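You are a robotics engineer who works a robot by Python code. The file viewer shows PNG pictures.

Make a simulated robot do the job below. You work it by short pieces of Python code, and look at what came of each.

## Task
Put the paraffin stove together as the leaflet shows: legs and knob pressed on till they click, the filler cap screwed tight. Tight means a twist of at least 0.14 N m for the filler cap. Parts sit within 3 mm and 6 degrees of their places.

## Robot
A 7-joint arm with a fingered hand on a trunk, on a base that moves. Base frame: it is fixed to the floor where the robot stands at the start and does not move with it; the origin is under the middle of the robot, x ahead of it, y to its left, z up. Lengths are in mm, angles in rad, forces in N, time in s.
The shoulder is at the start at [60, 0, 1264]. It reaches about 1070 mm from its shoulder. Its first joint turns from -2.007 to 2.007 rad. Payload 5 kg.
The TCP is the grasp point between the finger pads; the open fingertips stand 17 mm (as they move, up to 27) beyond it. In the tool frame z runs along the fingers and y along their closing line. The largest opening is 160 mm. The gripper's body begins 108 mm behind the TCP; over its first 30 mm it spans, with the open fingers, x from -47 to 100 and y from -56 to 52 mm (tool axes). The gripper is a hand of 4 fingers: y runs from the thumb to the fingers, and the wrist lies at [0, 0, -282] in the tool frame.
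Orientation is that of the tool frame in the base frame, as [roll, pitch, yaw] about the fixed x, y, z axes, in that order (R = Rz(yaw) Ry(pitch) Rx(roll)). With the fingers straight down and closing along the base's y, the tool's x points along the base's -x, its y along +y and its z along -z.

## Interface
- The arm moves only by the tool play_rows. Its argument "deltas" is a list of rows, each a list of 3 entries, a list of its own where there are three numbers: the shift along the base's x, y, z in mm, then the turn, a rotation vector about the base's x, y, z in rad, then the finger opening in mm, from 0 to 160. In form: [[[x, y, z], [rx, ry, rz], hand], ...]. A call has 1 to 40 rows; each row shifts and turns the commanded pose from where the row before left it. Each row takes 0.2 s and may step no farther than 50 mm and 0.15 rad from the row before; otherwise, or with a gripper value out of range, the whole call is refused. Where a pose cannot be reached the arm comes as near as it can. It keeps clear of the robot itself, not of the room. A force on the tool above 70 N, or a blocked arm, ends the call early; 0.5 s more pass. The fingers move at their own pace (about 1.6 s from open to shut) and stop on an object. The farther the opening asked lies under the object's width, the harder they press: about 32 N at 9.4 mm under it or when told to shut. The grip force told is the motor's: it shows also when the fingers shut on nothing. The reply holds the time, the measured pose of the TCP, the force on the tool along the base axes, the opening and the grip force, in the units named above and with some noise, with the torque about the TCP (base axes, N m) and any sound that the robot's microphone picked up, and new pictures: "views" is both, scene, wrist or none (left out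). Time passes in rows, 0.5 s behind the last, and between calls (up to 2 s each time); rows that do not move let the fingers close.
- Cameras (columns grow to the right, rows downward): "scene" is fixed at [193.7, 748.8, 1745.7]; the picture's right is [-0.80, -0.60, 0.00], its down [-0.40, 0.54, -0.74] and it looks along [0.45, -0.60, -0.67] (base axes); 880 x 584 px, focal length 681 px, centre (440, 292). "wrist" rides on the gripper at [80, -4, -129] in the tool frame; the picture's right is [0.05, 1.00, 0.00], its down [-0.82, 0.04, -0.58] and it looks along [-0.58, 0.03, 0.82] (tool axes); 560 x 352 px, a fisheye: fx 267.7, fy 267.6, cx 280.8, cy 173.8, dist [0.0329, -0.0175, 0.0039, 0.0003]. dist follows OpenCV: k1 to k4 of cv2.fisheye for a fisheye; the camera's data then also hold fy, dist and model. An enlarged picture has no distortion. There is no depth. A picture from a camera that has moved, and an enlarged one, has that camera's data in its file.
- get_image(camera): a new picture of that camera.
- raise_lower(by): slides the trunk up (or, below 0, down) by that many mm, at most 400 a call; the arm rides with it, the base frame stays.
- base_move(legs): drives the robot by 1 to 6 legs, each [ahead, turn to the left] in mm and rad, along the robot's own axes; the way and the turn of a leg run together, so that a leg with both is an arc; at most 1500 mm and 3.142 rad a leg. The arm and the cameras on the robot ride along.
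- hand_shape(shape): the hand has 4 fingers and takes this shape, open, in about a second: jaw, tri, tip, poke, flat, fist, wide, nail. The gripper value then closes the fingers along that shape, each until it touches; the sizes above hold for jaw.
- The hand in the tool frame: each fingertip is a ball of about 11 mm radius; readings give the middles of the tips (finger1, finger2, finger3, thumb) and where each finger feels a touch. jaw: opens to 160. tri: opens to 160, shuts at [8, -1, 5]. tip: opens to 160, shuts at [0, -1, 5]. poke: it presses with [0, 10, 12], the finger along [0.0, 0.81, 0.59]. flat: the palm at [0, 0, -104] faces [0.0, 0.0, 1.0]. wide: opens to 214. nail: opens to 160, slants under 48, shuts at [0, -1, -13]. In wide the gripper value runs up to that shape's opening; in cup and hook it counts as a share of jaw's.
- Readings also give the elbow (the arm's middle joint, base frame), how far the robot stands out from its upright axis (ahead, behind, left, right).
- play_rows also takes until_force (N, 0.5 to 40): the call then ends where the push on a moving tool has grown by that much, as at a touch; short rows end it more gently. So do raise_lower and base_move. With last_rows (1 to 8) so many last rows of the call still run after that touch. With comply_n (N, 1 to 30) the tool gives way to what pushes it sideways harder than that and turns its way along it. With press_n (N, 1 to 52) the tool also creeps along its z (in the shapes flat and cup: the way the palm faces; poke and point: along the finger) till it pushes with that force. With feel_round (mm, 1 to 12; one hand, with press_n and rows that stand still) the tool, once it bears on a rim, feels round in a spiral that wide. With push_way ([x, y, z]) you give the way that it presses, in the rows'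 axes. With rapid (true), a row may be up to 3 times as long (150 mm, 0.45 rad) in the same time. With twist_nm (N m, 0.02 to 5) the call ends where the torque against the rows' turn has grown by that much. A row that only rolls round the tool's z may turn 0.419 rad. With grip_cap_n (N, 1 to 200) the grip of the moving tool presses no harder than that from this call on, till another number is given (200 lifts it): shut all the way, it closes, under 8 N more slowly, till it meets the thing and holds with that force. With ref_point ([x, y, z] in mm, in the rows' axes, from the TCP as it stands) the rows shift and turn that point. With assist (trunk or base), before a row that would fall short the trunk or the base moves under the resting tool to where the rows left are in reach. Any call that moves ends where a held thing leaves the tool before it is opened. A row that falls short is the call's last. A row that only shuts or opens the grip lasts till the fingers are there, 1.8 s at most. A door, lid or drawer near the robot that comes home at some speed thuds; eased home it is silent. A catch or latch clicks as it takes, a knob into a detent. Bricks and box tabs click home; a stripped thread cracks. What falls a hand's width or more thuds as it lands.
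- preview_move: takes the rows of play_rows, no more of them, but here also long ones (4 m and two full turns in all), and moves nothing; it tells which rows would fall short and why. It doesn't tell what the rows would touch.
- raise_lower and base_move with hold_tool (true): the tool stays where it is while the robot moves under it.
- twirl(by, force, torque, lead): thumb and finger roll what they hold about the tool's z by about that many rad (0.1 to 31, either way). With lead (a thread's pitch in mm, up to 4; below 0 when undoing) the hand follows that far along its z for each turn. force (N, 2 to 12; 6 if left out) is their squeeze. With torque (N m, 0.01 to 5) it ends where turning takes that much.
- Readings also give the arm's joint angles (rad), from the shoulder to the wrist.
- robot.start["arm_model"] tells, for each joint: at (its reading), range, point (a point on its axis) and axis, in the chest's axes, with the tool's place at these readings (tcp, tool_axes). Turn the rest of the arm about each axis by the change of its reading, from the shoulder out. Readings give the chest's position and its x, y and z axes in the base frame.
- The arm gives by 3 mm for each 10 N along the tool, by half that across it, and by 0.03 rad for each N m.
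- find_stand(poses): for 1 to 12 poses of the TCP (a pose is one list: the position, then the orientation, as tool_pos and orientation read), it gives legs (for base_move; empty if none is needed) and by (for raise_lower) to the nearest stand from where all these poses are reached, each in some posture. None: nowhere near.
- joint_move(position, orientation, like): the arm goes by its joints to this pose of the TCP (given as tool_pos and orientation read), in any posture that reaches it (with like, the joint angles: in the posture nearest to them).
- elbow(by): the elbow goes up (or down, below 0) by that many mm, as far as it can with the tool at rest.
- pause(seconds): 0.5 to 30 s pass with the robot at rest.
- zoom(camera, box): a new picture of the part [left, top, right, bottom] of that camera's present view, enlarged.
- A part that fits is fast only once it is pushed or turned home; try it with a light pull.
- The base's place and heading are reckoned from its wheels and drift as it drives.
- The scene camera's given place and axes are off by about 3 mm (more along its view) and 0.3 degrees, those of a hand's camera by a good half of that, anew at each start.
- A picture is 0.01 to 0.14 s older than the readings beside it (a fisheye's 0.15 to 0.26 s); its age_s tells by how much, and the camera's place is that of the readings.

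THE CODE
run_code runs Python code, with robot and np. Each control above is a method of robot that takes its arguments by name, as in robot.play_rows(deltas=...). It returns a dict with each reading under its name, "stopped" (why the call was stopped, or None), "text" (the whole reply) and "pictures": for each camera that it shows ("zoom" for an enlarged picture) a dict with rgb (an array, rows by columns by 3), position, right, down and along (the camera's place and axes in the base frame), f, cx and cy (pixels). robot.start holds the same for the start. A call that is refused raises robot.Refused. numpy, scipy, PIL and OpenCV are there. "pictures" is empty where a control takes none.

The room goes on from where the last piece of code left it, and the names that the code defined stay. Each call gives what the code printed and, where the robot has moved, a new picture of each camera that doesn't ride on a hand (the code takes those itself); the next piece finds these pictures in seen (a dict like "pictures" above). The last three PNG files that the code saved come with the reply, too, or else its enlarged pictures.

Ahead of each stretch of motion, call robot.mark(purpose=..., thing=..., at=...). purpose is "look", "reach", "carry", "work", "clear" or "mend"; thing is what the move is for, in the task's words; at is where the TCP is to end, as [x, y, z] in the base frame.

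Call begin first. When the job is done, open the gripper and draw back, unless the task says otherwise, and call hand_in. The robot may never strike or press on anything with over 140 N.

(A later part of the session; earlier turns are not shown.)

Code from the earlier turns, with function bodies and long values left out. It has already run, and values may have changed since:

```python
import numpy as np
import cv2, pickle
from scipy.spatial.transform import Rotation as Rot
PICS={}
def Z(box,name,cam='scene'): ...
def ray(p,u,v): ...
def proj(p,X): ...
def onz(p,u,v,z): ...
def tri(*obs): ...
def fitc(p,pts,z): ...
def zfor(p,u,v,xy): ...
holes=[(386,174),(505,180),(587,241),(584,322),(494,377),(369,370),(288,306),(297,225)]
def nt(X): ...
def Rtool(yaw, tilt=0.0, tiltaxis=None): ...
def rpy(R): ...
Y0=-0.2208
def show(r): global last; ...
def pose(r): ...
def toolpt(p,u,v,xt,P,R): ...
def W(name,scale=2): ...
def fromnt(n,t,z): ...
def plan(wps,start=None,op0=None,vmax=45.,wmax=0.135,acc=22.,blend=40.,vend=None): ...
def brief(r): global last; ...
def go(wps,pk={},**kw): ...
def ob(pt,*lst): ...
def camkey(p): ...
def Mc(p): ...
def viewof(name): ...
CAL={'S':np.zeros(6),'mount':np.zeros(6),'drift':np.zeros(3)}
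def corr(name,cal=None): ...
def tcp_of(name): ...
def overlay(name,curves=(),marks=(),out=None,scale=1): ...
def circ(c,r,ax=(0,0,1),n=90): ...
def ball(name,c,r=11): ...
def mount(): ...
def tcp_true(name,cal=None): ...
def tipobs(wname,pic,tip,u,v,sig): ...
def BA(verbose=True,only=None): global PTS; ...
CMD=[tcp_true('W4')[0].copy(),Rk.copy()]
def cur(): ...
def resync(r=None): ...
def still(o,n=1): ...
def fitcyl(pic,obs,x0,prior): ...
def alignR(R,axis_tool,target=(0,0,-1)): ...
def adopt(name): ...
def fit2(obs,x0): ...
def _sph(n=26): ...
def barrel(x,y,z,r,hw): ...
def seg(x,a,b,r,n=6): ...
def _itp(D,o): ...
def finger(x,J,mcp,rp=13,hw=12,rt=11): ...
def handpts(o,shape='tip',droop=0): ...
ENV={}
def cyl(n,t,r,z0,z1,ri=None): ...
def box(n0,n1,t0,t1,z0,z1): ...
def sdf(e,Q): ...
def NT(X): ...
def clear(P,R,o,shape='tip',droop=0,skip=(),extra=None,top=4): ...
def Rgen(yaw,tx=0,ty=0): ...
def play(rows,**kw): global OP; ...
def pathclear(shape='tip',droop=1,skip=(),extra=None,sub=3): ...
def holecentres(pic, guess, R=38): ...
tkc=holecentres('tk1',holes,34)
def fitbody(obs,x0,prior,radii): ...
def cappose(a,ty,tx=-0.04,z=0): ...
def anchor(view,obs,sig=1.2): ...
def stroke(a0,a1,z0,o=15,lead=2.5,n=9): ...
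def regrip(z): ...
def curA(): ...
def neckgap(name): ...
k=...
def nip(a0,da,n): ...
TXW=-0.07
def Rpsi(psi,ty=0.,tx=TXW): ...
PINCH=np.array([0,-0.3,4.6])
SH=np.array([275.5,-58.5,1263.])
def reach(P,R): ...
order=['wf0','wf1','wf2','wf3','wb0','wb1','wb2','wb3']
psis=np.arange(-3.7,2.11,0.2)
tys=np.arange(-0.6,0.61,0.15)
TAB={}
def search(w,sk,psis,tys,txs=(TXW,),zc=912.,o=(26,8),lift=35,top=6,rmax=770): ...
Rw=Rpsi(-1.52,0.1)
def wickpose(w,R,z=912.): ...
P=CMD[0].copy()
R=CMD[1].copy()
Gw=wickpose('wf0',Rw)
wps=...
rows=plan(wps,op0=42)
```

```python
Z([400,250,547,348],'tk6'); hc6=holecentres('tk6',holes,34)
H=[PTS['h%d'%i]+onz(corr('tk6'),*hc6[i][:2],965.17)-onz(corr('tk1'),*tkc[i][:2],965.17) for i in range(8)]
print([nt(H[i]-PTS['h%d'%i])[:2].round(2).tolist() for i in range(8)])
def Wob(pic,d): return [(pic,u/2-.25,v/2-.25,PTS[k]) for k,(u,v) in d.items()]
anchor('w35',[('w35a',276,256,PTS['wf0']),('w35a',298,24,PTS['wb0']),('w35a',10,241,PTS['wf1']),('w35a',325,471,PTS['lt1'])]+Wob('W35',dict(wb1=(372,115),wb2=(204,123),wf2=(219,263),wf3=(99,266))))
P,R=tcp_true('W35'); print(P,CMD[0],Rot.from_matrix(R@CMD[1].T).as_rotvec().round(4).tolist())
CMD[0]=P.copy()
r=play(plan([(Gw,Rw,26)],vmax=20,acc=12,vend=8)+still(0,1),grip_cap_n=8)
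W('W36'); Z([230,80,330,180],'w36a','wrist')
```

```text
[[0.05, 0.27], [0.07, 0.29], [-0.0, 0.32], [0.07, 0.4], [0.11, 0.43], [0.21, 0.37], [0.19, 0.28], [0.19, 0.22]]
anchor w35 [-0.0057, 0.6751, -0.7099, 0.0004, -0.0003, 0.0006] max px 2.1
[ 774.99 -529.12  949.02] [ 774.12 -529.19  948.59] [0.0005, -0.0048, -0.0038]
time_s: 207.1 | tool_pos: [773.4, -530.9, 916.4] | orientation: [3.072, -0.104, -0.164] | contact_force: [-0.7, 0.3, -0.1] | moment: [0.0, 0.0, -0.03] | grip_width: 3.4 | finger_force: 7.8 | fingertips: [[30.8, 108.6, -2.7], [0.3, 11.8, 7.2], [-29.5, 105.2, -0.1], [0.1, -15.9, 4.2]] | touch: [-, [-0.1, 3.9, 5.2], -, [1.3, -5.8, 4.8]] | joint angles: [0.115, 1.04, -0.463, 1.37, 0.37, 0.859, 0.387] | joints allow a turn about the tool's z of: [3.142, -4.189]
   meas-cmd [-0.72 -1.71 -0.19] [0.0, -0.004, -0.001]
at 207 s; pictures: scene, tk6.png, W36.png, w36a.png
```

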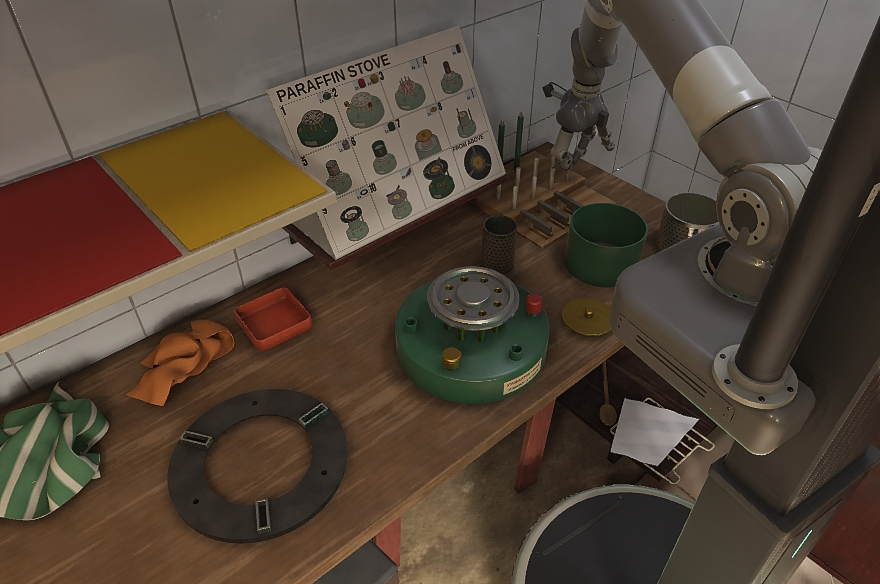

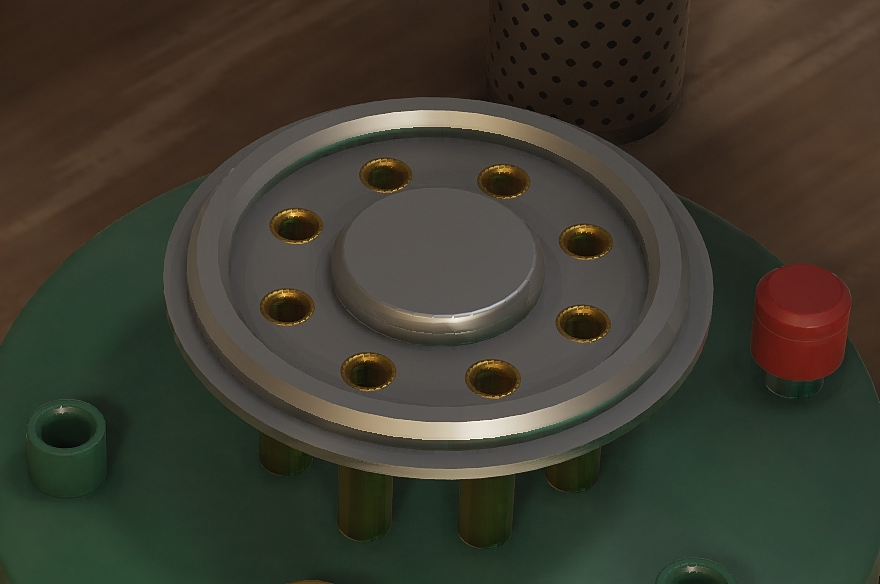

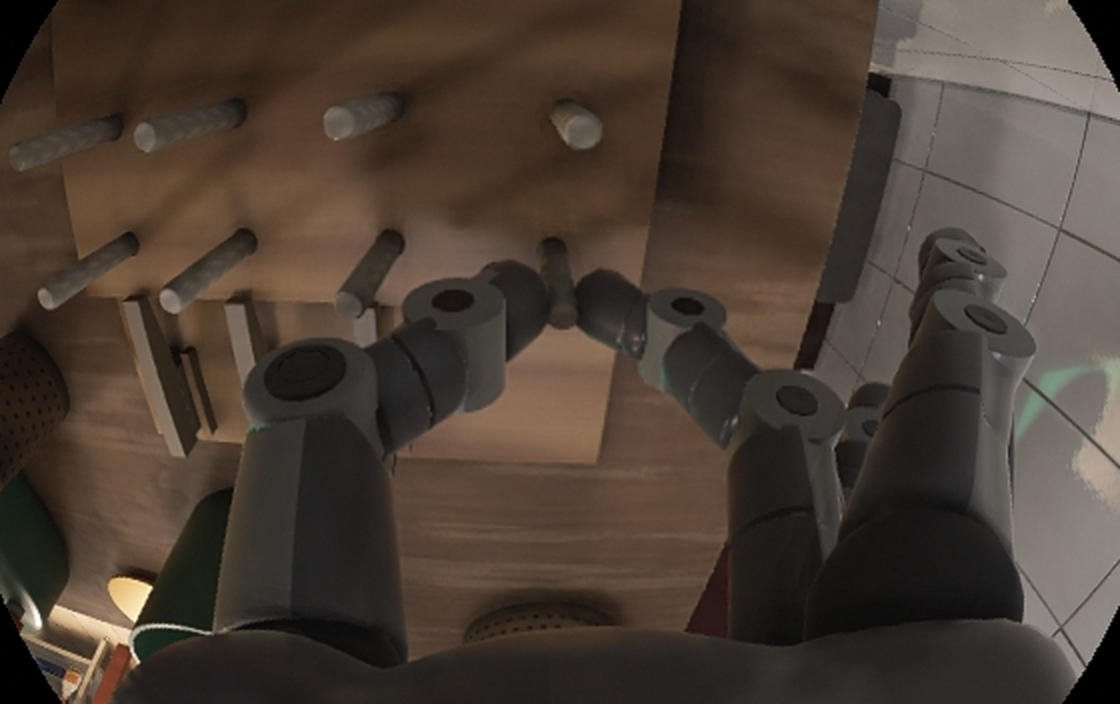

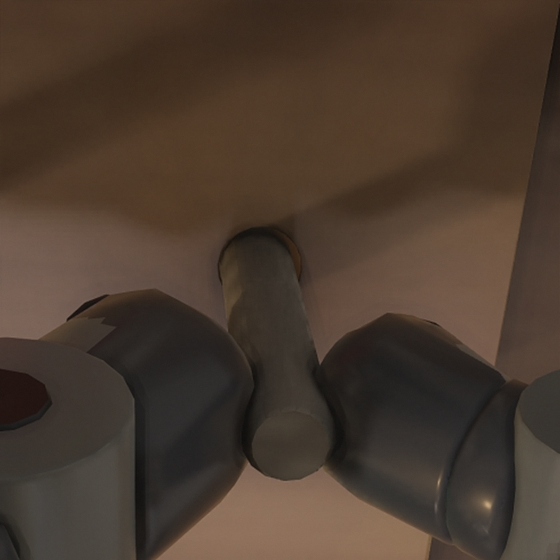

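```python
def heldrod(R,L,r,top=9):
    a=R.T@[0,0,-1.]; return np.array([np.r_[PINCH+a*s,r] for s in np.linspace(-top+r,L-top-r,12)])
def carrywick(w,h,Rg,Rt=None,hover=1046.,via=None):
    Rt=Rg if Rt is None else Rt
    P=CMD[0].copy(); T=np.r_[H[h][:2],hover]-Rt@PINCH
    wps=via or [(P+[0,0,112],None,0,45),(fromnt(740,-110,1075),Rt,0,150)]
    wps=wps+[(T+[0,0,30],Rt,0,40),(T,Rt,0)]
    rows=plan(wps,acc=14,vend=14)
    print(len(rows),pathclear(skip=(w,'block','lowtray'),extra=heldrod(Rg,76,4.8)),robot.preview_move(deltas=rows)['text'].split('\n')[0])
    return rows,T
rows,T=carrywick('wf0',1,Rw)
robot.mark(purpose='carry',thing='wick',at=[float(T[0]),float(T[1]),1000.])
r=play(rows); del ENV['wf0']
W('W37'); Z([225,70,335,180],'w37a','wrist'); Z([430,225,540,325],'h37')
```

```text
18 [(4.0, 18, 'platering', 'held'), (7.4, 1, 'table', 'held'), (13.0, 18, 'plate', 'held'), (20.9, 1, 'wf1', 'th'), (34.4, 1, 'wb0', 'f2tip')] every row is in reach
time_s: 211.2 | tool_pos: [668.4, -15.9, 1050.4] | orientation: [3.072, -0.104, -0.166] | contact_force: [-0.1, -0.3, -0.1] | moment: [0.01, 0.0, 0.02] | grip_width: 3.4 | finger_force: 8.4 | fingertips: [[29.0, 94.9, 4.5], [0.3, 11.8, 7.2], [-29.4, 106.0, 0.2], [0.1, -15.9, 4.2]] | touch: [-, [1.5, 4.5, 6.2], -, [1.4, -6.1, 5.4]] | joint angles: [-1.189, 0.272, -0.703, 2.33, -0.009, 0.614, 1.614] | joints allow a turn about the tool's z of: [3.142, -5.061]
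   meas-cmd [-0.61 -2.01 -0.19] [0.0, -0.004, -0.003]
at 211 s; pictures: scene, W37.png, w37a.png, h37.png
```

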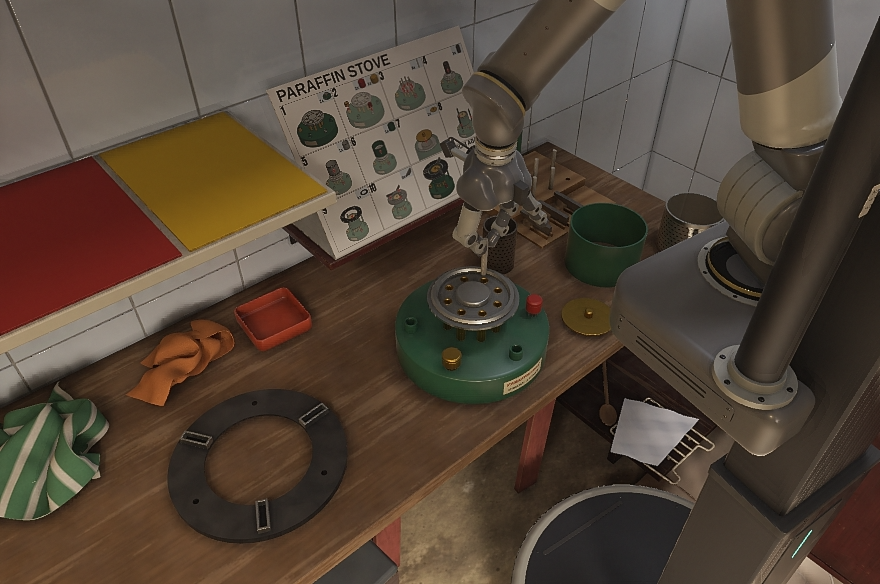

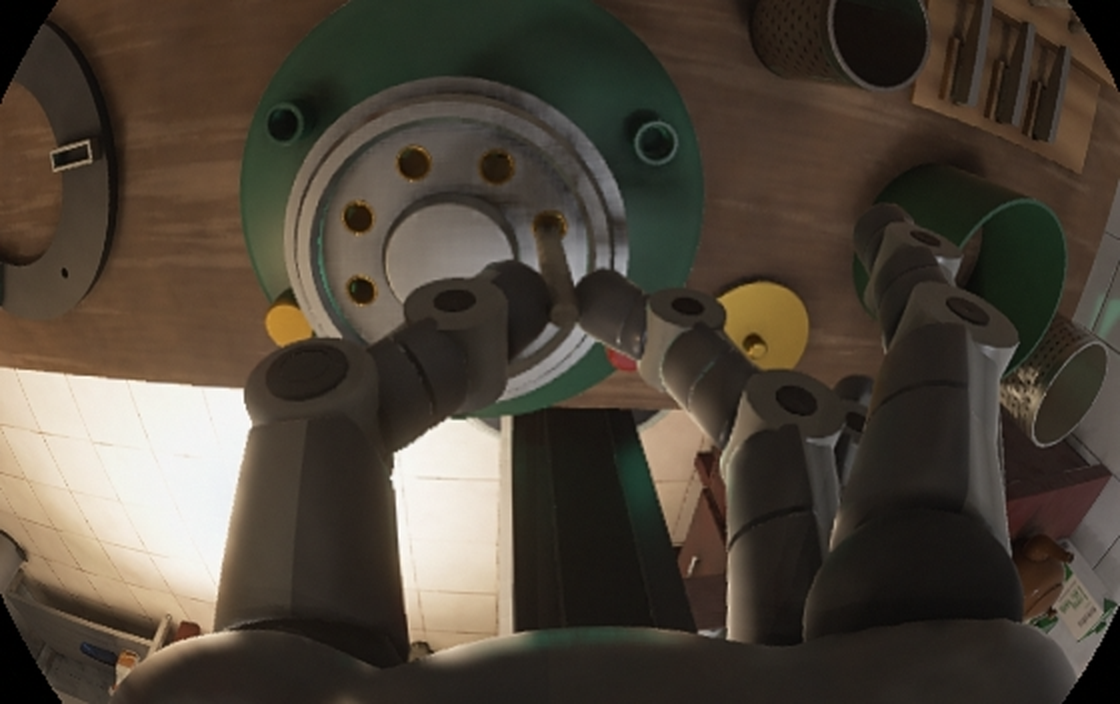

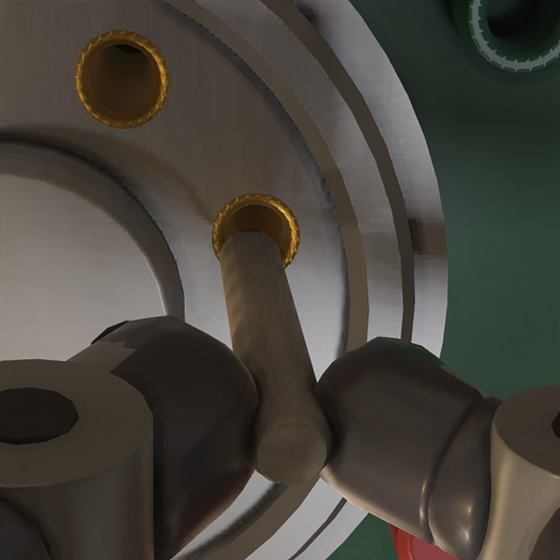

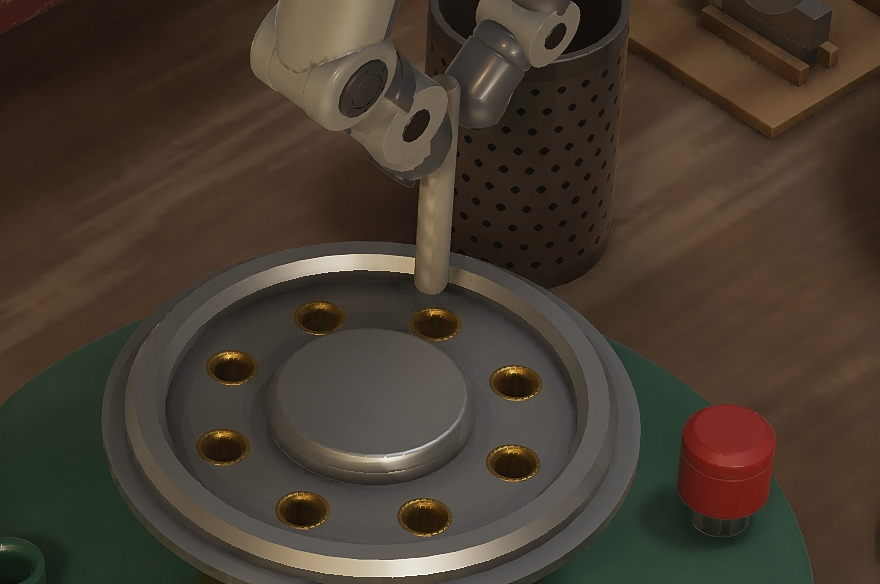

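```python
from scipy.ndimage import map_coordinates, gaussian_filter
def gradmag(pic,sig=1.0):
    im=np.log(PICS[pic]['rgb'].astype(float)+12)
    gx=np.stack([gaussian_filter(im[...,c],sig,order=(0,1)) for c in range(3)],-1); gy=np.stack([gaussian_filter(im[...,c],sig,order=(1,0)) for c in range(3)],-1)
    return gx,gy
def samp(G,uv,nrm):
    gx,gy=G; sh=uv.shape[:-1]; co=[uv[...,1].ravel(),uv[...,0].ravel()]
    v=np.stack([map_coordinates(gx[...,c],co,order=1)*nrm[0]+map_coordinates(gy[...,c],co,order=1)*nrm[1] for c in range(3)],-1)
    return np.minimum(np.linalg.norm(v,axis=-1),0.06).reshape(sh)
def rodplane(pic,B,A,r,s0,s1,rng=4.):
    """finds the plane through the camera that holds the rod's axis; B foot, A unit axis (up)"""
    p=corr(pic); G=gradmag(pic); o=p['position']; n=np.cross(A,B-o); n/=np.linalg.norm(n)
    s=np.linspace(s0,s1,40); u=(s-s0)/(s1-s0); offs=np.arange(-rng,rng+.01,0.1)
    e=proj(p,np.array([B+A*s0,B+A*s0+n])); nr=(e[1]-e[0])/np.linalg.norm(e[1]-e[0])
    fine=np.arange(-rng-r-1,rng+r+1.01,0.05)
    X=B+s[:,None,None]*A+fine[None,:,None]*n
    Sg=samp(G,proj(p,X.reshape(-1,3)).reshape(len(s),len(fine),2),nr)
    best=(-1,0,0); ii=np.arange(len(s))
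    for a in offs:
        c=a+(offs[:,None]-a)*u[None,:]
        sc=sum(Sg[ii[None,:],np.clip(np.round((c+sg*r-fine[0])/0.05).astype(int),0,len(fine)-1)].mean(1) for sg in(-1,1))
        j=sc.argmax()
        if sc[j]>best[0]: best=(sc[j],a,offs[j])
    _,a,b=best; X0=B+A*s0+n*a; X1=B+A*s1+n*b; m=np.cross(X0-o,X1-o); m/=np.linalg.norm(m)
    return o,m,round(best[0],3)
def fitrod(pics,B,A,r,rng=4.):
    for it in range(2):
        pl=[rodplane(p,B,A,r,s0,s1,rng if it==0 else 1.5) for p,s0,s1 in pics]
        A=np.cross(pl[0][1],pl[1][1]); A/=np.linalg.norm(A); A*=np.sign(A[2])
        B=np.linalg.solve([pl[0][1],pl[1][1],[0,0,1]],[pl[0][1]@pl[0][0],pl[1][1]@pl[1][0],B[2]])
    return B,A,[p[2] for p in pl]
def rodend(pic,B,A,r,rng=6.):
    p=corr(pic); G=gradmag(pic); v=p['position']-B; v-=A*(v@A); v/=np.linalg.norm(v); w=np.cross(A,v)
    ds=np.arange(-rng,rng,0.1); th=np.linspace(-.7,.7,15)
    X=B+ds[:,None,None]*A+r*(np.cos(th)[None,:,None]*v+np.sin(th)[None,:,None]*w)
    e=proj(p,np.array([B,B+A])); nr=(e[1]-e[0])/np.linalg.norm(e[1]-e[0])
    sc=samp(G,proj(p,X.reshape(-1,3)).reshape(len(ds),len(th),2),nr).mean(1); return B+A*ds[sc.argmax()]
def rodcurves(pic,B,A,r,L):
    n=np.cross(A,B-corr(pic)['position']); n/=np.linalg.norm(n); s=np.linspace(0,L,40)[:,None]
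    return [B+s*A+r*n,B+s*A-r*n,circ(B,r,A,30),circ(B+A*L,r,A,30)]
def zoomat(name,cam,pts,pad):
    base=PICS['S0'] if cam=='scene' else PICS['W'+''.join(c for c in name if c.isdigit())]
    uv=proj(base,pts); wmax,hmax=(880,584) if cam=='scene' else (560,352)
    b=[max(0,uv[:,0].min()-pad),max(0,uv[:,1].min()-pad),min(wmax,uv[:,0].max()+pad),min(hmax,uv[:,1].max()+pad)]
    return Z([int(v) for v in b],name,cam)
def anchor_holes(k,free):
    pic='w%db'%k; zoomat(pic,'wrist',np.array(H),14); p=corr(pic); g=proj(p,np.array(H)); obs=[]
    for i in free:
        c=proj(p,circ(H[i],7.45,n=40)); area=cv2.contourArea(c.astype(np.float32)); Rr=int(np.ptp(c,axis=0).max()*0.75)
        if not(Rr*.6<g[i][0]<560-Rr*.6 and Rr*.6<g[i][1]<560-Rr*.6): continue
        h=holecentres(pic,[g[i]],Rr)[0]
        if h and 0.88<h[2]/area<1.12:
            M=cv2.moments(c.astype(np.float32)); bias=np.array([M['m10'],M['m01']])/M['m00']-g[i]
            obs.append((pic,h[0]-bias[0],h[1]-bias[1],H[i]))
    print('holes used',len(obs)); return obs
obs=anchor_holes(37,[0,2,3,4,5,6,7]); anchor('w37',obs)
P,R=tcp_true('W37'); print(P,CMD[0])
B0=P+R@PINCH-[0,0,66]
B,A,sc=fitrod([('w37a',8,42),('h37',4,36)],B0,np.array([0,0,1.]),4.8); B=rodend('h37',B,A,4.4)
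Ttop,e=tri((corr('w37a'),291,452),(corr('h37'),443,83))
print(B,A.round(3).tolist(),sc,'hole',H[1],'top',Ttop,e,np.linalg.norm(Ttop-B))
for pic in('w37a','h37'): overlay(pic,rodcurves(pic,B,A,4.8,75)+[circ(H[1],7.45)])
```

```text
holes used 4
anchor w37 [-0.2093, 0.8416, -0.4022, 0.0001, 0.0, 0.0] max px 0.6
[ 670.06  -13.43 1051.19] [ 669.01  -13.89 1050.59]
[670.31 -12.3  974.61] [0.014, -0.016, 1.0] [np.float64(0.12), np.float64(0.12)] hole [669.46 -13.99 965.11] top [ 670.68  -13.77 1054.89] [0.03, 0.03] 80.29049838312795
at 211 s; pictures: w37b.png, w37a_o.png, h37_o.png
```

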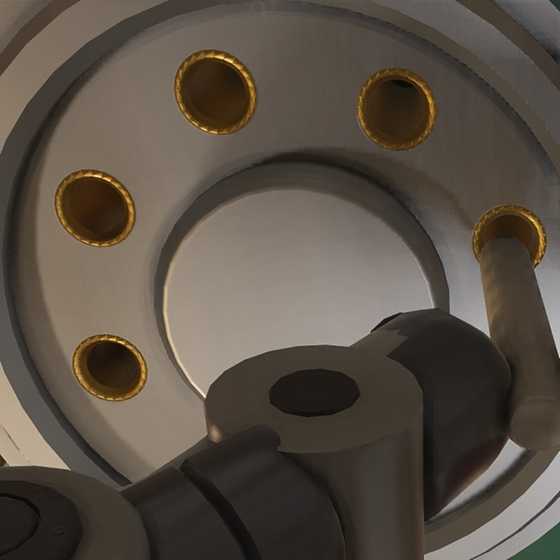

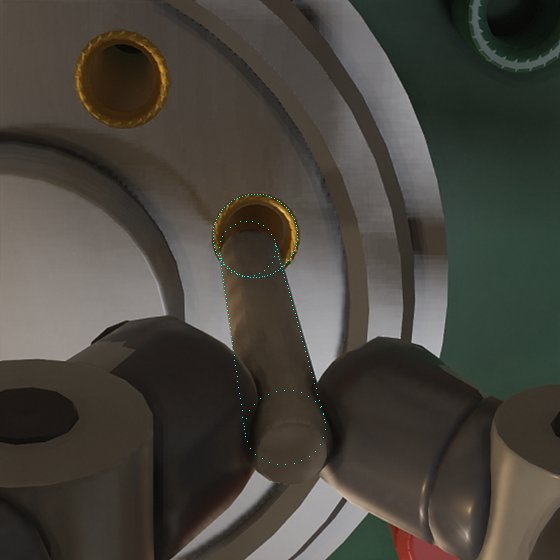

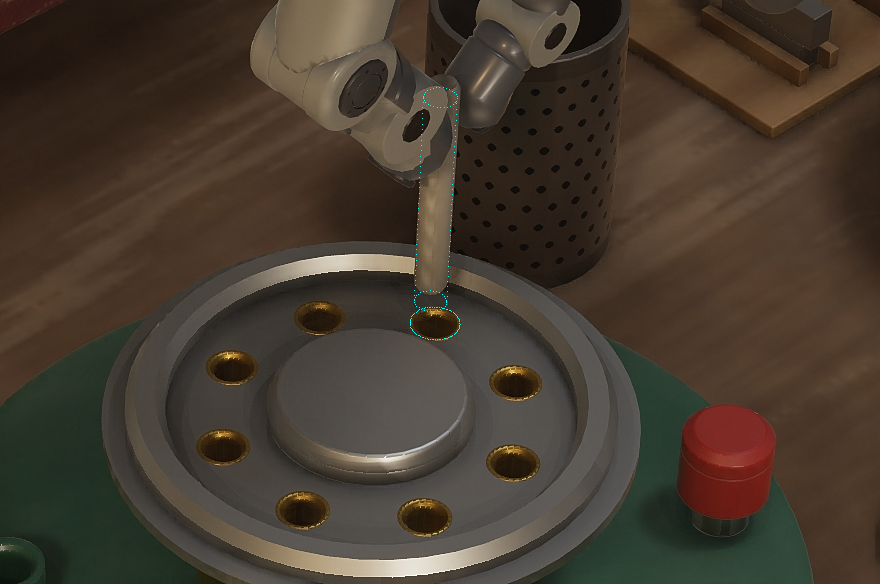

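```python
def insert(k,B,A,target,zfoot_pre,depth,o=0.,f=3.,step=5.):
    P,R=tcp_true('W%d'%k); Bt=R.T@(B-P); At=R.T@-A
    dR=alignR(R,At)@R.T
    CMD[0]=P.copy(); Rn=dR@CMD[1]
    Pp=np.r_[target[:2],zfoot_pre]-dR@R@Bt
    rows=plan([(Pp,Rn,o)],vmax=8,acc=8)
    n=int(np.ceil(depth/step))
    r=play(rows); r=play([[[0,0,-depth/n],[0,0,0],o]]*n,until_force=f)
    print('foot now',CMD[0]+dR@R@Bt); return r
B=Ttop-A*74; B[:2]=[670.4,-12.4]
r=insert(37,B,A,H[1],972,44)
Z([430,225,540,325],'h38')
```

```text
time_s: 212.2 | tool_pos: [666.0, -14.6, 1043.1] | orientation: [3.058, -0.12, -0.163] | contact_force: [-0.3, 1.2, 0.4] | moment: [-0.02, 0.0, 0.01] | grip_width: 3.4 | finger_force: 8.5 | fingertips: [[29.0, 94.9, 4.5], [0.3, 11.8, 7.2], [-29.4, 106.0, 0.2], [0.1, -15.9, 4.2]] | touch: [-, [1.4, 4.5, 5.7], -, [1.4, -6.6, 5.1]] | joint angles: [-1.206, 0.29, -0.707, 2.347, -0.003, 0.569, 1.648] | joints allow a turn about the tool's z of: [2.967, -5.585]
   meas-cmd [-2.13 -0.73  0.81] [0.0, -0.004, -0.001]
time_s: 214.5 | tool_pos: [666.0, -15.7, 998.0] | orientation: [3.058, -0.12, -0.163] | contact_force: [0.0, -0.7, -0.7] | moment: [0.01, 0.0, 0.0] | grip_width: 3.4 | finger_force: 7.8 | fingertips: [[29.0, 94.9, 4.5], [0.3, 11.8, 7.2], [-29.4, 106.0, 0.2], [0.1, -15.9, 4.2]] | touch: [-, [0.6, 4.5, 6.1], -, [0.9, -6.2, 4.7]] | joint angles: [-1.094, 0.398, -0.59, 2.36, 0.152, 0.435, 1.587] | joints allow a turn about the tool's z of: [2.793, -5.585]
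   meas-cmd [-2.13 -1.83 -0.29] [0.0, -0.004, -0.001]
foot now [669.46 -13.99 928.  ]
at 214 s; pictures: scene, h38.png
```

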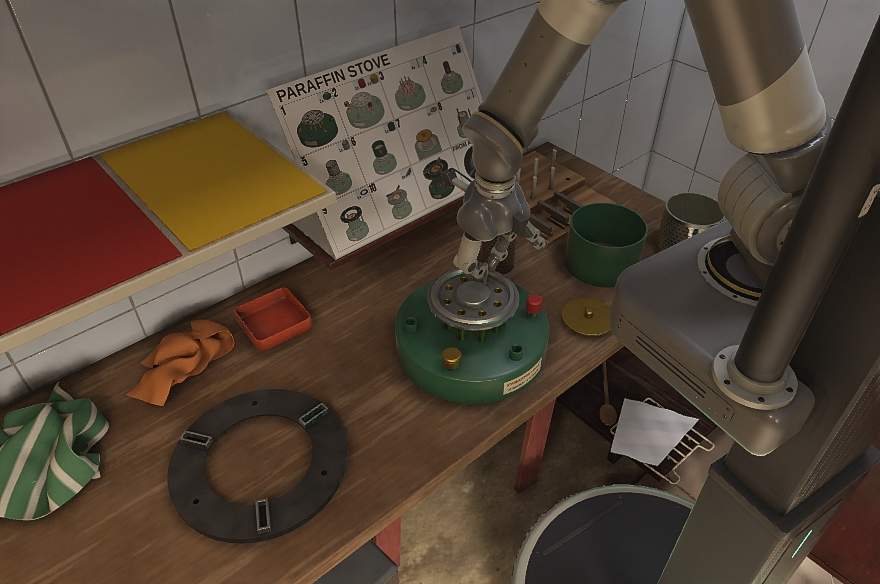

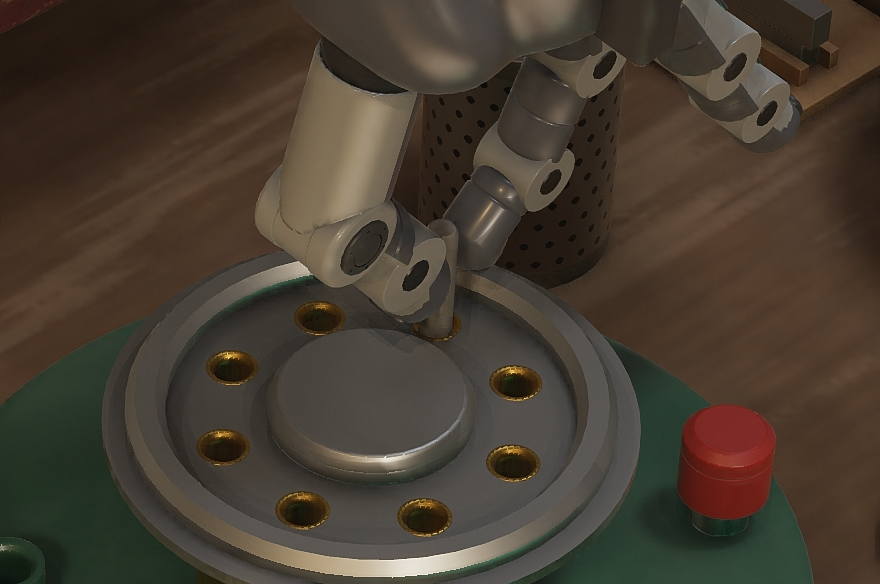

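```python
robot.mark(purpose='clear',thing='wick',at=[float(v) for v in CMD[0]+[0,0,40]])
r=play(still(26,1))
Z([430,225,540,325],'h39'); W('W39')
```

```text
time_s: 216.1 | tool_pos: [665.9, -15.6, 998.0] | orientation: [3.058, -0.12, -0.163] | contact_force: [0.2, 0.4, -0.9] | mean force: [0.0, -0.04, 0.05] | moment: [0.04, -0.01, -0.01] | grip_width: 25.8 | finger_force: 0.0 | fingertips: [[30.3, 123.7, -14.1], [-0.1, 23.5, 5.6], [-29.9, 120.7, -10.8], [-0.6, -26.5, 3.6]] | joint angles: [-1.096, 0.398, -0.59, 2.36, 0.152, 0.435, 1.587] | joints allow a turn about the tool's z of: [2.793, -5.585]
   meas-cmd [-2.23 -1.73 -0.29] [0.0, -0.004, -0.001]
at 216 s; pictures: scene, h39.png, W39.png
```

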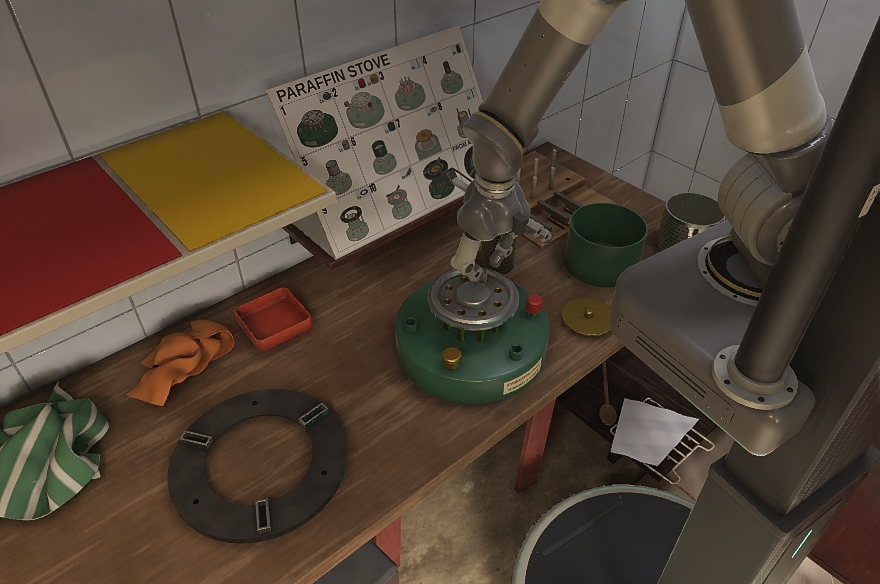

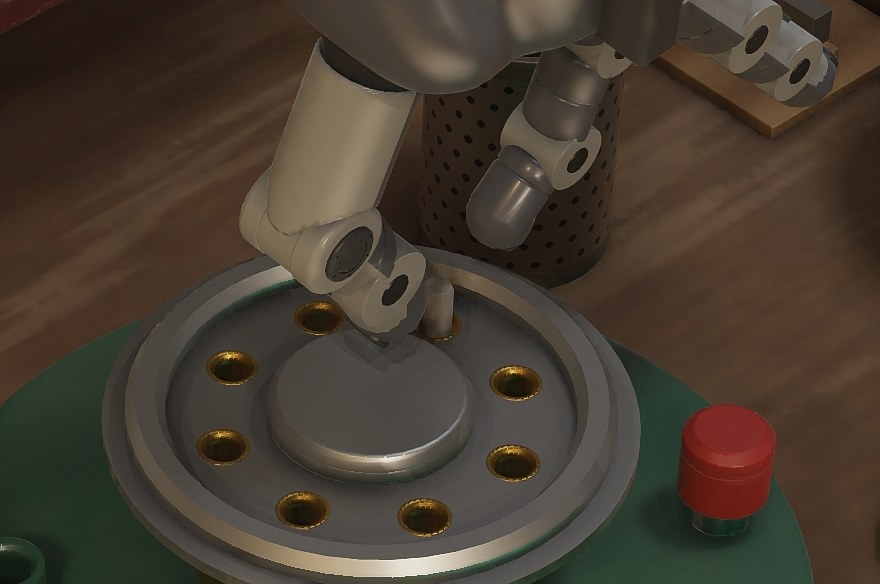

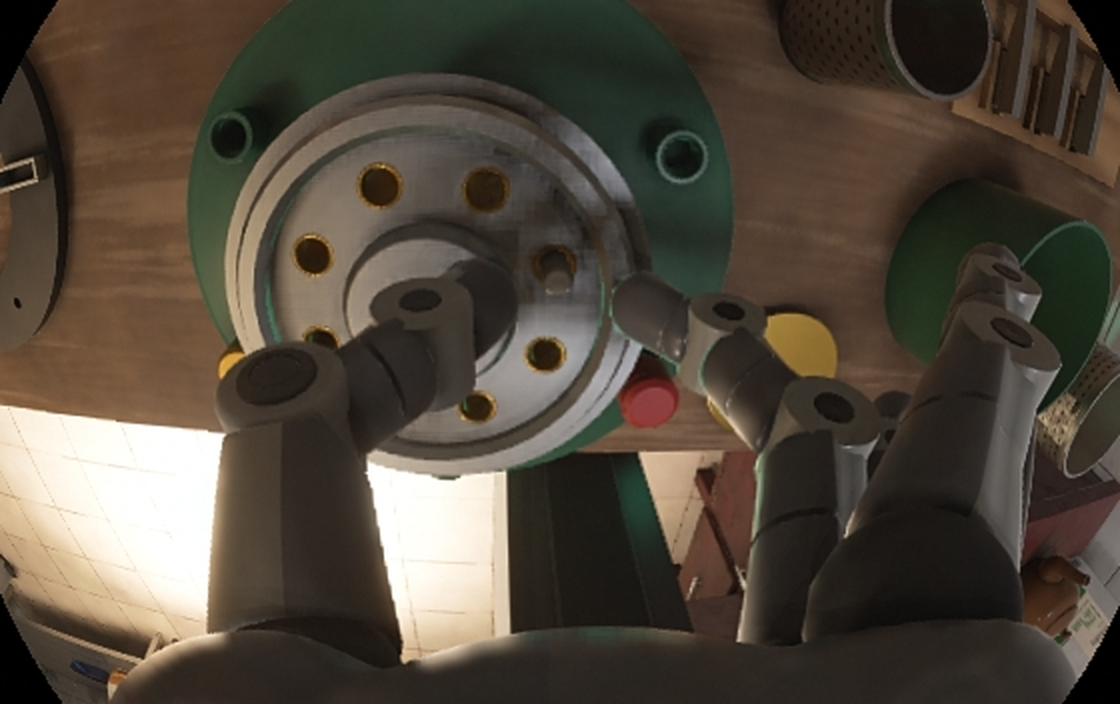

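```python
print('wick top',zfor(corr('h39'),438,286,H[1][:2]))
Z([90,40,150,100],'w39c','wrist');Z([310,50,370,110],'w39d','wrist');Z([380,0,520,90],'w39e','wrist')
anchor('w39',anchor_holes(39,[0,2,3,4,5,6,7]))
ENV['in1']=cyl(*nt(H[1])[:2],4.8,965,980.5)
TRAYOFF=np.array([1.05,0.46,0.6])
def fetch(w,Rg,via=None,z=912.):
    P=CMD[0].copy(); G=wickpose(w,Rg,z)+TRAYOFF
    wps=via or [(P+[0,0,45],None,26,30),(fromnt(760,-150,1040),Rg,26,150),(G+[0,0,85],Rg,26,45)]
    rows=plan(wps+[(G,Rg,26)],op0=26,vend=10)
    print(len(rows),pathclear(droop=0,skip=(w,)),robot.preview_move(deltas=rows)['text'].split('\n')[0])
    robot.mark(purpose='reach',thing='wick',at=[float(v) for v in G])
    r=play(rows+still(0,1),grip_cap_n=8); CMD[0]=CMD[0]-TRAYOFF
    t=r['touch']; ok=(not r['stopped']) and t[1] is not None and t[3] is not None and r['grip_width']<9
    return ok
print(last.keys())
```

```text
wick top [669.08 -14.23 979.62]
holes used 5
anchor w39 [0.4679, 0.6882, -0.5679, 0.0001, -0.0001, -0.0002] max px 0.8
dict_keys(['stopped', 'text', 'time_s', 'tool_pos', 'orientation', 'contact_force', 'mean force', 'moment', 'grip_width', 'finger_force', 'shape', 'fingertips', 'joint angles', 'elbow', "joints allow a turn about the tool's z of", 'trunk travel left (down, up)', 'robot x, y, heading', 'stands out', 'chest position', 'chest axes', 'pictures'])
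at 216 s; pictures: w39d.png, w39e.png, w39b.png
```

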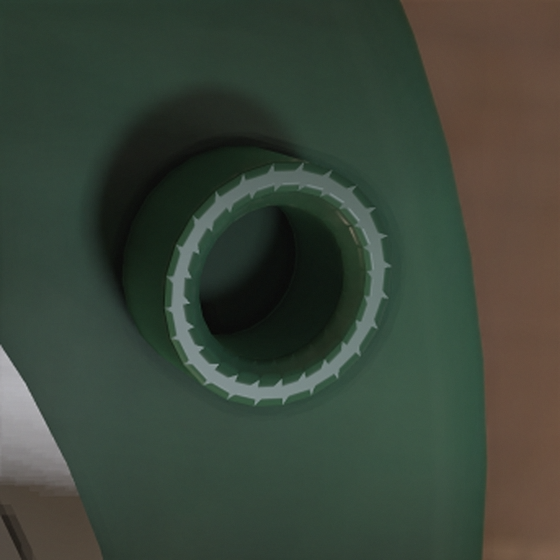

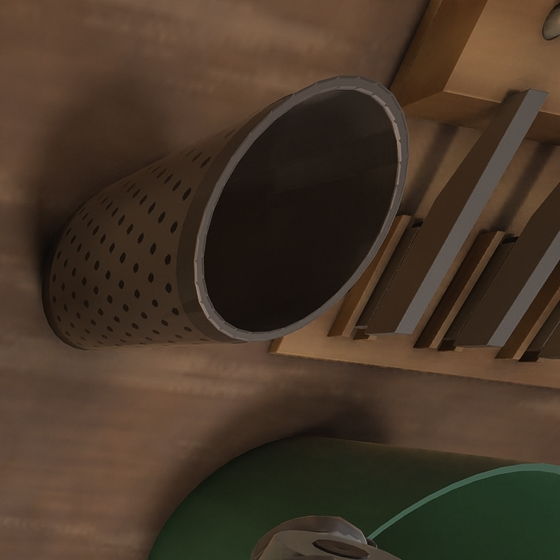

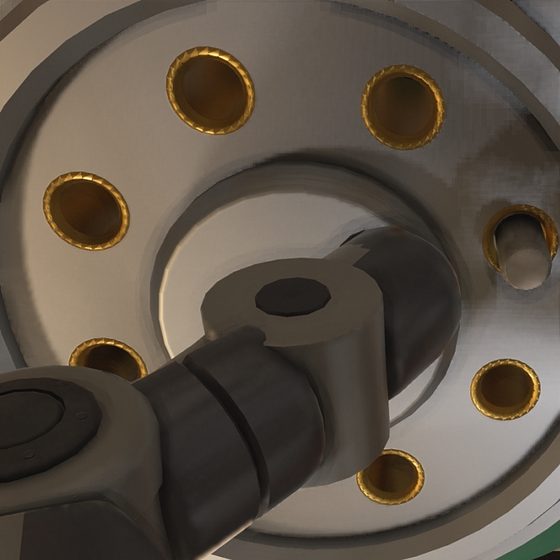

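```python
FREE=[0,2,3,4,5,6,7]
def fetch(w,Rg,via=None,z=912.):
    P=CMD[0].copy(); G=wickpose(w,Rg,z)+TRAYOFF
    wps=via or [(P+[0,0,45],None,26,30),(fromnt(760,-150,1040),Rg,26,150),(G+[0,0,85],Rg,26,45)]
    rows=plan(wps+[(G,Rg,26)],op0=26,vend=10); pc=pathclear(droop=0,skip=(w,)); pv=robot.preview_move(deltas=rows)['text'].split('\n')[0]
    print(len(rows),pc,pv); assert pc[0][0]>2.5 and pv.startswith('every row')
    robot.mark(purpose='reach',thing='wick',at=[float(v) for v in G])
    r=play(rows+still(0,1),grip_cap_n=8); CMD[0]=CMD[0]-TRAYOFF
    t=[l for l in r['text'].split('\n') if l.startswith('touch')]
    assert (not r['stopped']) and t and t[0].count('[')==3 and r['grip_width']<9, 'grip?'
def bring(w,h,Rg,Rt=None,via=None):
    global k
    rows,T=carrywick(w,h,Rg,Rt,via=via)
    robot.mark(purpose='carry',thing='wick',at=[float(T[0]),float(T[1]),1002.])
    r=play(rows); del ENV[w]; assert not r['stopped']
    return measure(h)
def measure(h):
    global k
    k+=1; r=robot.get_image(camera='wrist'); PICS['W%d'%k]=r['pictures']['wrist']
    obs=anchor_holes(k,[i for i in FREE if i!=h])
    if obs: anchor('w%d'%k,obs)
    else: CAL['w%d'%k]=np.array([0,0.7,-0.5,0,0,0])
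    P,R=tcp_true('W%d'%k); print('true-cmd',P-CMD[0]); pc=P+R@PINCH; B0=pc-[0,0,65]
    wa,sa='w%da'%k,'h%d'%k
    zoomat(wa,'wrist',np.array([H[h],pc+[0,0,9]]),26); zoomat(sa,'scene',np.array([H[h],pc+[0,0,9]]),22)
    B,A,sc=fitrod([(wa,6,40),(sa,3,34)],B0,np.array([0,0,1.]),4.8,rng=5.)
    print('foot-hole',B-H[h],'lean',A.round(3).tolist(),sc,'axis-pinch',(B+A*(pc[2]-B[2])/A[2]-pc))
    for pic in(wa,sa): overlay(pic,rodcurves(pic,B,A,4.8,74)+[circ(H[h],7.45)])
    return B,A
def seat(h,B,A,depth=40):
    P,R=tcp_true('W%d'%k); Bt=R.T@(B-P); At=R.T@-A; dR=alignR(R,At)@R.T
    CMD[0]=P.copy(); Rn=dR@CMD[1]; Pp=np.r_[H[h][:2],972]-dR@R@Bt
    rows=plan([(Pp,Rn,0)],vmax=6,acc=8)+[[[0,0,-5.],[0,0,0],0.]]*int(depth/5)
    r=play(rows,until_force=3); print('foot now',CMD[0]+dR@R@Bt); assert not r['stopped']
    robot.mark(purpose='clear',thing='wick',at=[float(v) for v in CMD[0]+[0,0,45]])
    r=play(still(26,1)); FREE.remove(h); ENV['in%d'%h]=cyl(*nt(H[h])[:2],4.8,965,980.5)
k=39
fetch('wf1',Rw); B,A=bring('wf1',0,Rw)
```

```text
17 [(7.4, 17, 'wf2', 'th'), (10.3, 1, 'platering', 'thtip'), (13.2, 1, 'in1', 'thtip'), (19.3, 1, 'plate', 'thtip'), (27.6, 17, 'leg0', 'cam')] every row is in reach
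time_s: 221.1 | tool_pos: [788.0, -473.4, 917.9] | orientation: [3.073, -0.101, -0.165] | contact_force: [0.5, 0.2, -0.1] | moment: [0.02, -0.01, -0.01] | grip_width: 7.6 | finger_force: 7.9 | fingertips: [[30.0, 120.0, -11.0], [-0.4, 15.1, 6.8], [-30.0, 116.9, -8.0], [0.2, -13.7, 3.7]] | touch: [-, [-0.1, 6.5, 5.1], -, [0.3, -3.6, 5.6]] | joint angles: [0.052, 0.969, -0.398, 1.492, 0.325, 0.764, 0.517] | joints allow a turn about the tool's z of: [3.142, -4.363]
   meas-cmd [-0.17 -3.38  0.71] [0.002, -0.002, -0.002]
17 [(4.0, 17, 'platering', 'held'), (7.5, 1, 'table', 'held'), (13.0, 17, 'plate', 'held'), (19.1, 1, 'sup0', 'held'), (20.6, 1, 'wf2', 'th')] every row is in reach
time_s: 224.9 | tool_pos: [698.5, 2.9, 1051.5] | orientation: [3.073, -0.103, -0.164] | contact_force: [-0.7, -0.4, -0.5] | moment: [0.01, 0.02, -0.02] | grip_width: 8.0 | finger_force: 8.1 | fingertips: [[30.5, 94.2, 4.1], [0.2, 13.8, 6.1], [-30.7, 106.4, -0.2], [0.2, -13.7, 3.7]] | touch: [-, [-0.4, 5.9, 5.6], -, [1.6, -3.2, 5.5]] | joint angles: [-1.091, 0.326, -0.576, 2.232, -0.03, 0.654, 1.649] | joints allow a turn about the tool's z of: [2.967, -5.411]
   meas-cmd [ 0.24 -1.62  0.91] [0.001, -0.003, -0.001]
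Traceback (most recent call last):
  File "code65", line 16, in bring
    return measure(h)
  File "code65", line 20, in measure
    obs=anchor_holes(k,[i for i in FREE if i!=h])
  File "code61", line 51, in anchor_holes
    h=holecentres(pic,[g[i]],Rr)[0]
      ~~~~~~~~~~~^^^^^^^^^^^^^^^
  File "code38", line 12, in holecentres
    out.append((round(M['m10']/M['m00']+max(u0-R,0),1),round(M['m01']/M['m00']+max(v0-R,0),1),round(M['m00'])))
                      ~~~~~~~~^~~~~~~~~
ZeroDivisionError: float division by zero
at 225 s; pictures: scene, w40b.png
```

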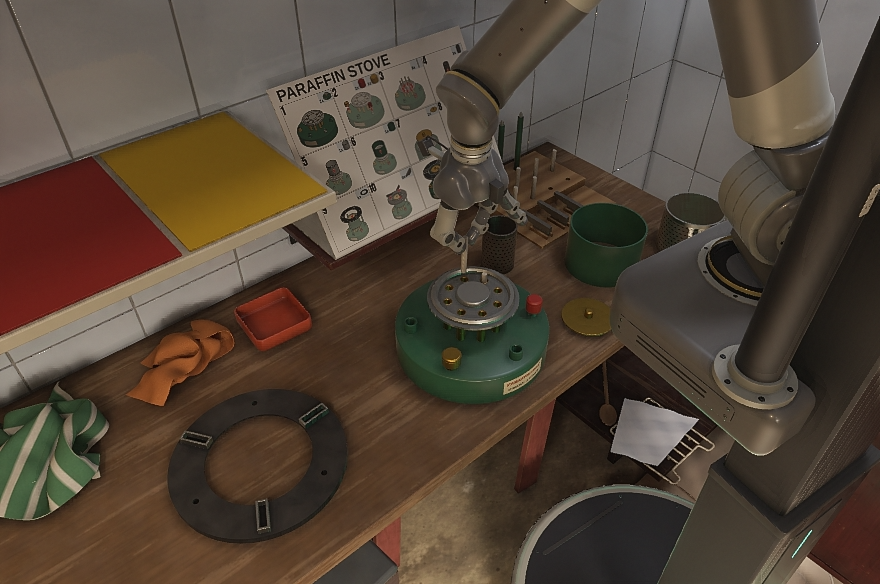

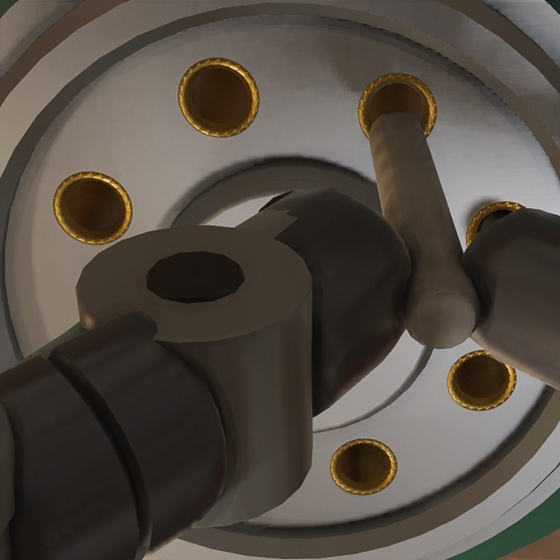

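```python
def anchor_rims(k,dz=-0.5):
    pic='w%db'%k; v='w%d'%k; zoomat(pic,'wrist',np.array(H),14); CAL[v]=np.array([0,0,dz,0,0,0.])
    im=PICS[pic]['rgb'].astype(float); br=np.clip((im[...,0]-im[...,2])/(im.sum(2)+20),0.12,0.3); br=gaussian_filter(br,1.)
    Xi=np.concatenate([circ(h,6.9,n=48) for h in H]); Xo=np.concatenate([circ(h,8.0,n=48) for h in H]); p=corr(pic)
    def sc(d):
        a=proj(p,Xi-d); b=proj(p,Xo-d); return (map_coordinates(br,a[:,::-1].T,order=1,cval=.12)-map_coordinates(br,b[:,::-1].T,order=1,cval=.12)).mean()
    best=max((sc(np.array([x,y,0])),x,y) for x in np.arange(-3,3.1,.3) for y in np.arange(-3,3.1,.3))
    best=max((sc(np.array([best[1]+x,best[2]+y,z])),best[1]+x,best[2]+y,z) for x in np.arange(-.6,.61,.1) for y in np.arange(-.6,.61,.1) for z in(0,))
    CAL[v][:3]+=best[1:]; print('rims',np.round(best,3).tolist())
def measure(h):
    global k
    k+=1; r=robot.get_image(camera='wrist'); PICS['W%d'%k]=r['pictures']['wrist']
    anchor_rims(k)
    P,R=tcp_true('W%d'%k); print('true-cmd',P-CMD[0]); pc=P+R@PINCH; B0=pc-[0,0,65]
    wa,sa='w%da'%k,'h%d'%k
    zoomat(wa,'wrist',np.array([H[h],pc+[0,0,9]]),26); zoomat(sa,'scene',np.array([H[h],pc+[0,0,9]]),22)
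    B,A,sc=fitrod([(wa,6,40),(sa,3,34)],B0,np.array([0,0,1.]),4.8,rng=5.)
    print('foot-hole',B-H[h],'lean',A.round(3).tolist(),sc,'axis-pinch',(B+A*(pc[2]-B[2])/A[2]-pc))
    for pic in(wa,sa): overlay(pic,rodcurves(pic,B,A,4.8,74)+[circ(H[h],7.45)])
    return B,A
B,A=measure(0)
```

```text
rims [0.069, 0.1, 1.2, 0.0]
true-cmd [ 0.47  1.43 -1.02]
foot-hole [ 1.26  1.32 14.83] lean [-0.024, -0.023, 0.999] [np.float64(0.119), np.float64(0.12)] axis-pinch [-0.76 -1.59  0.  ]
at 225 s; pictures: h41.png, w41a_o.png, h41_o.png
```

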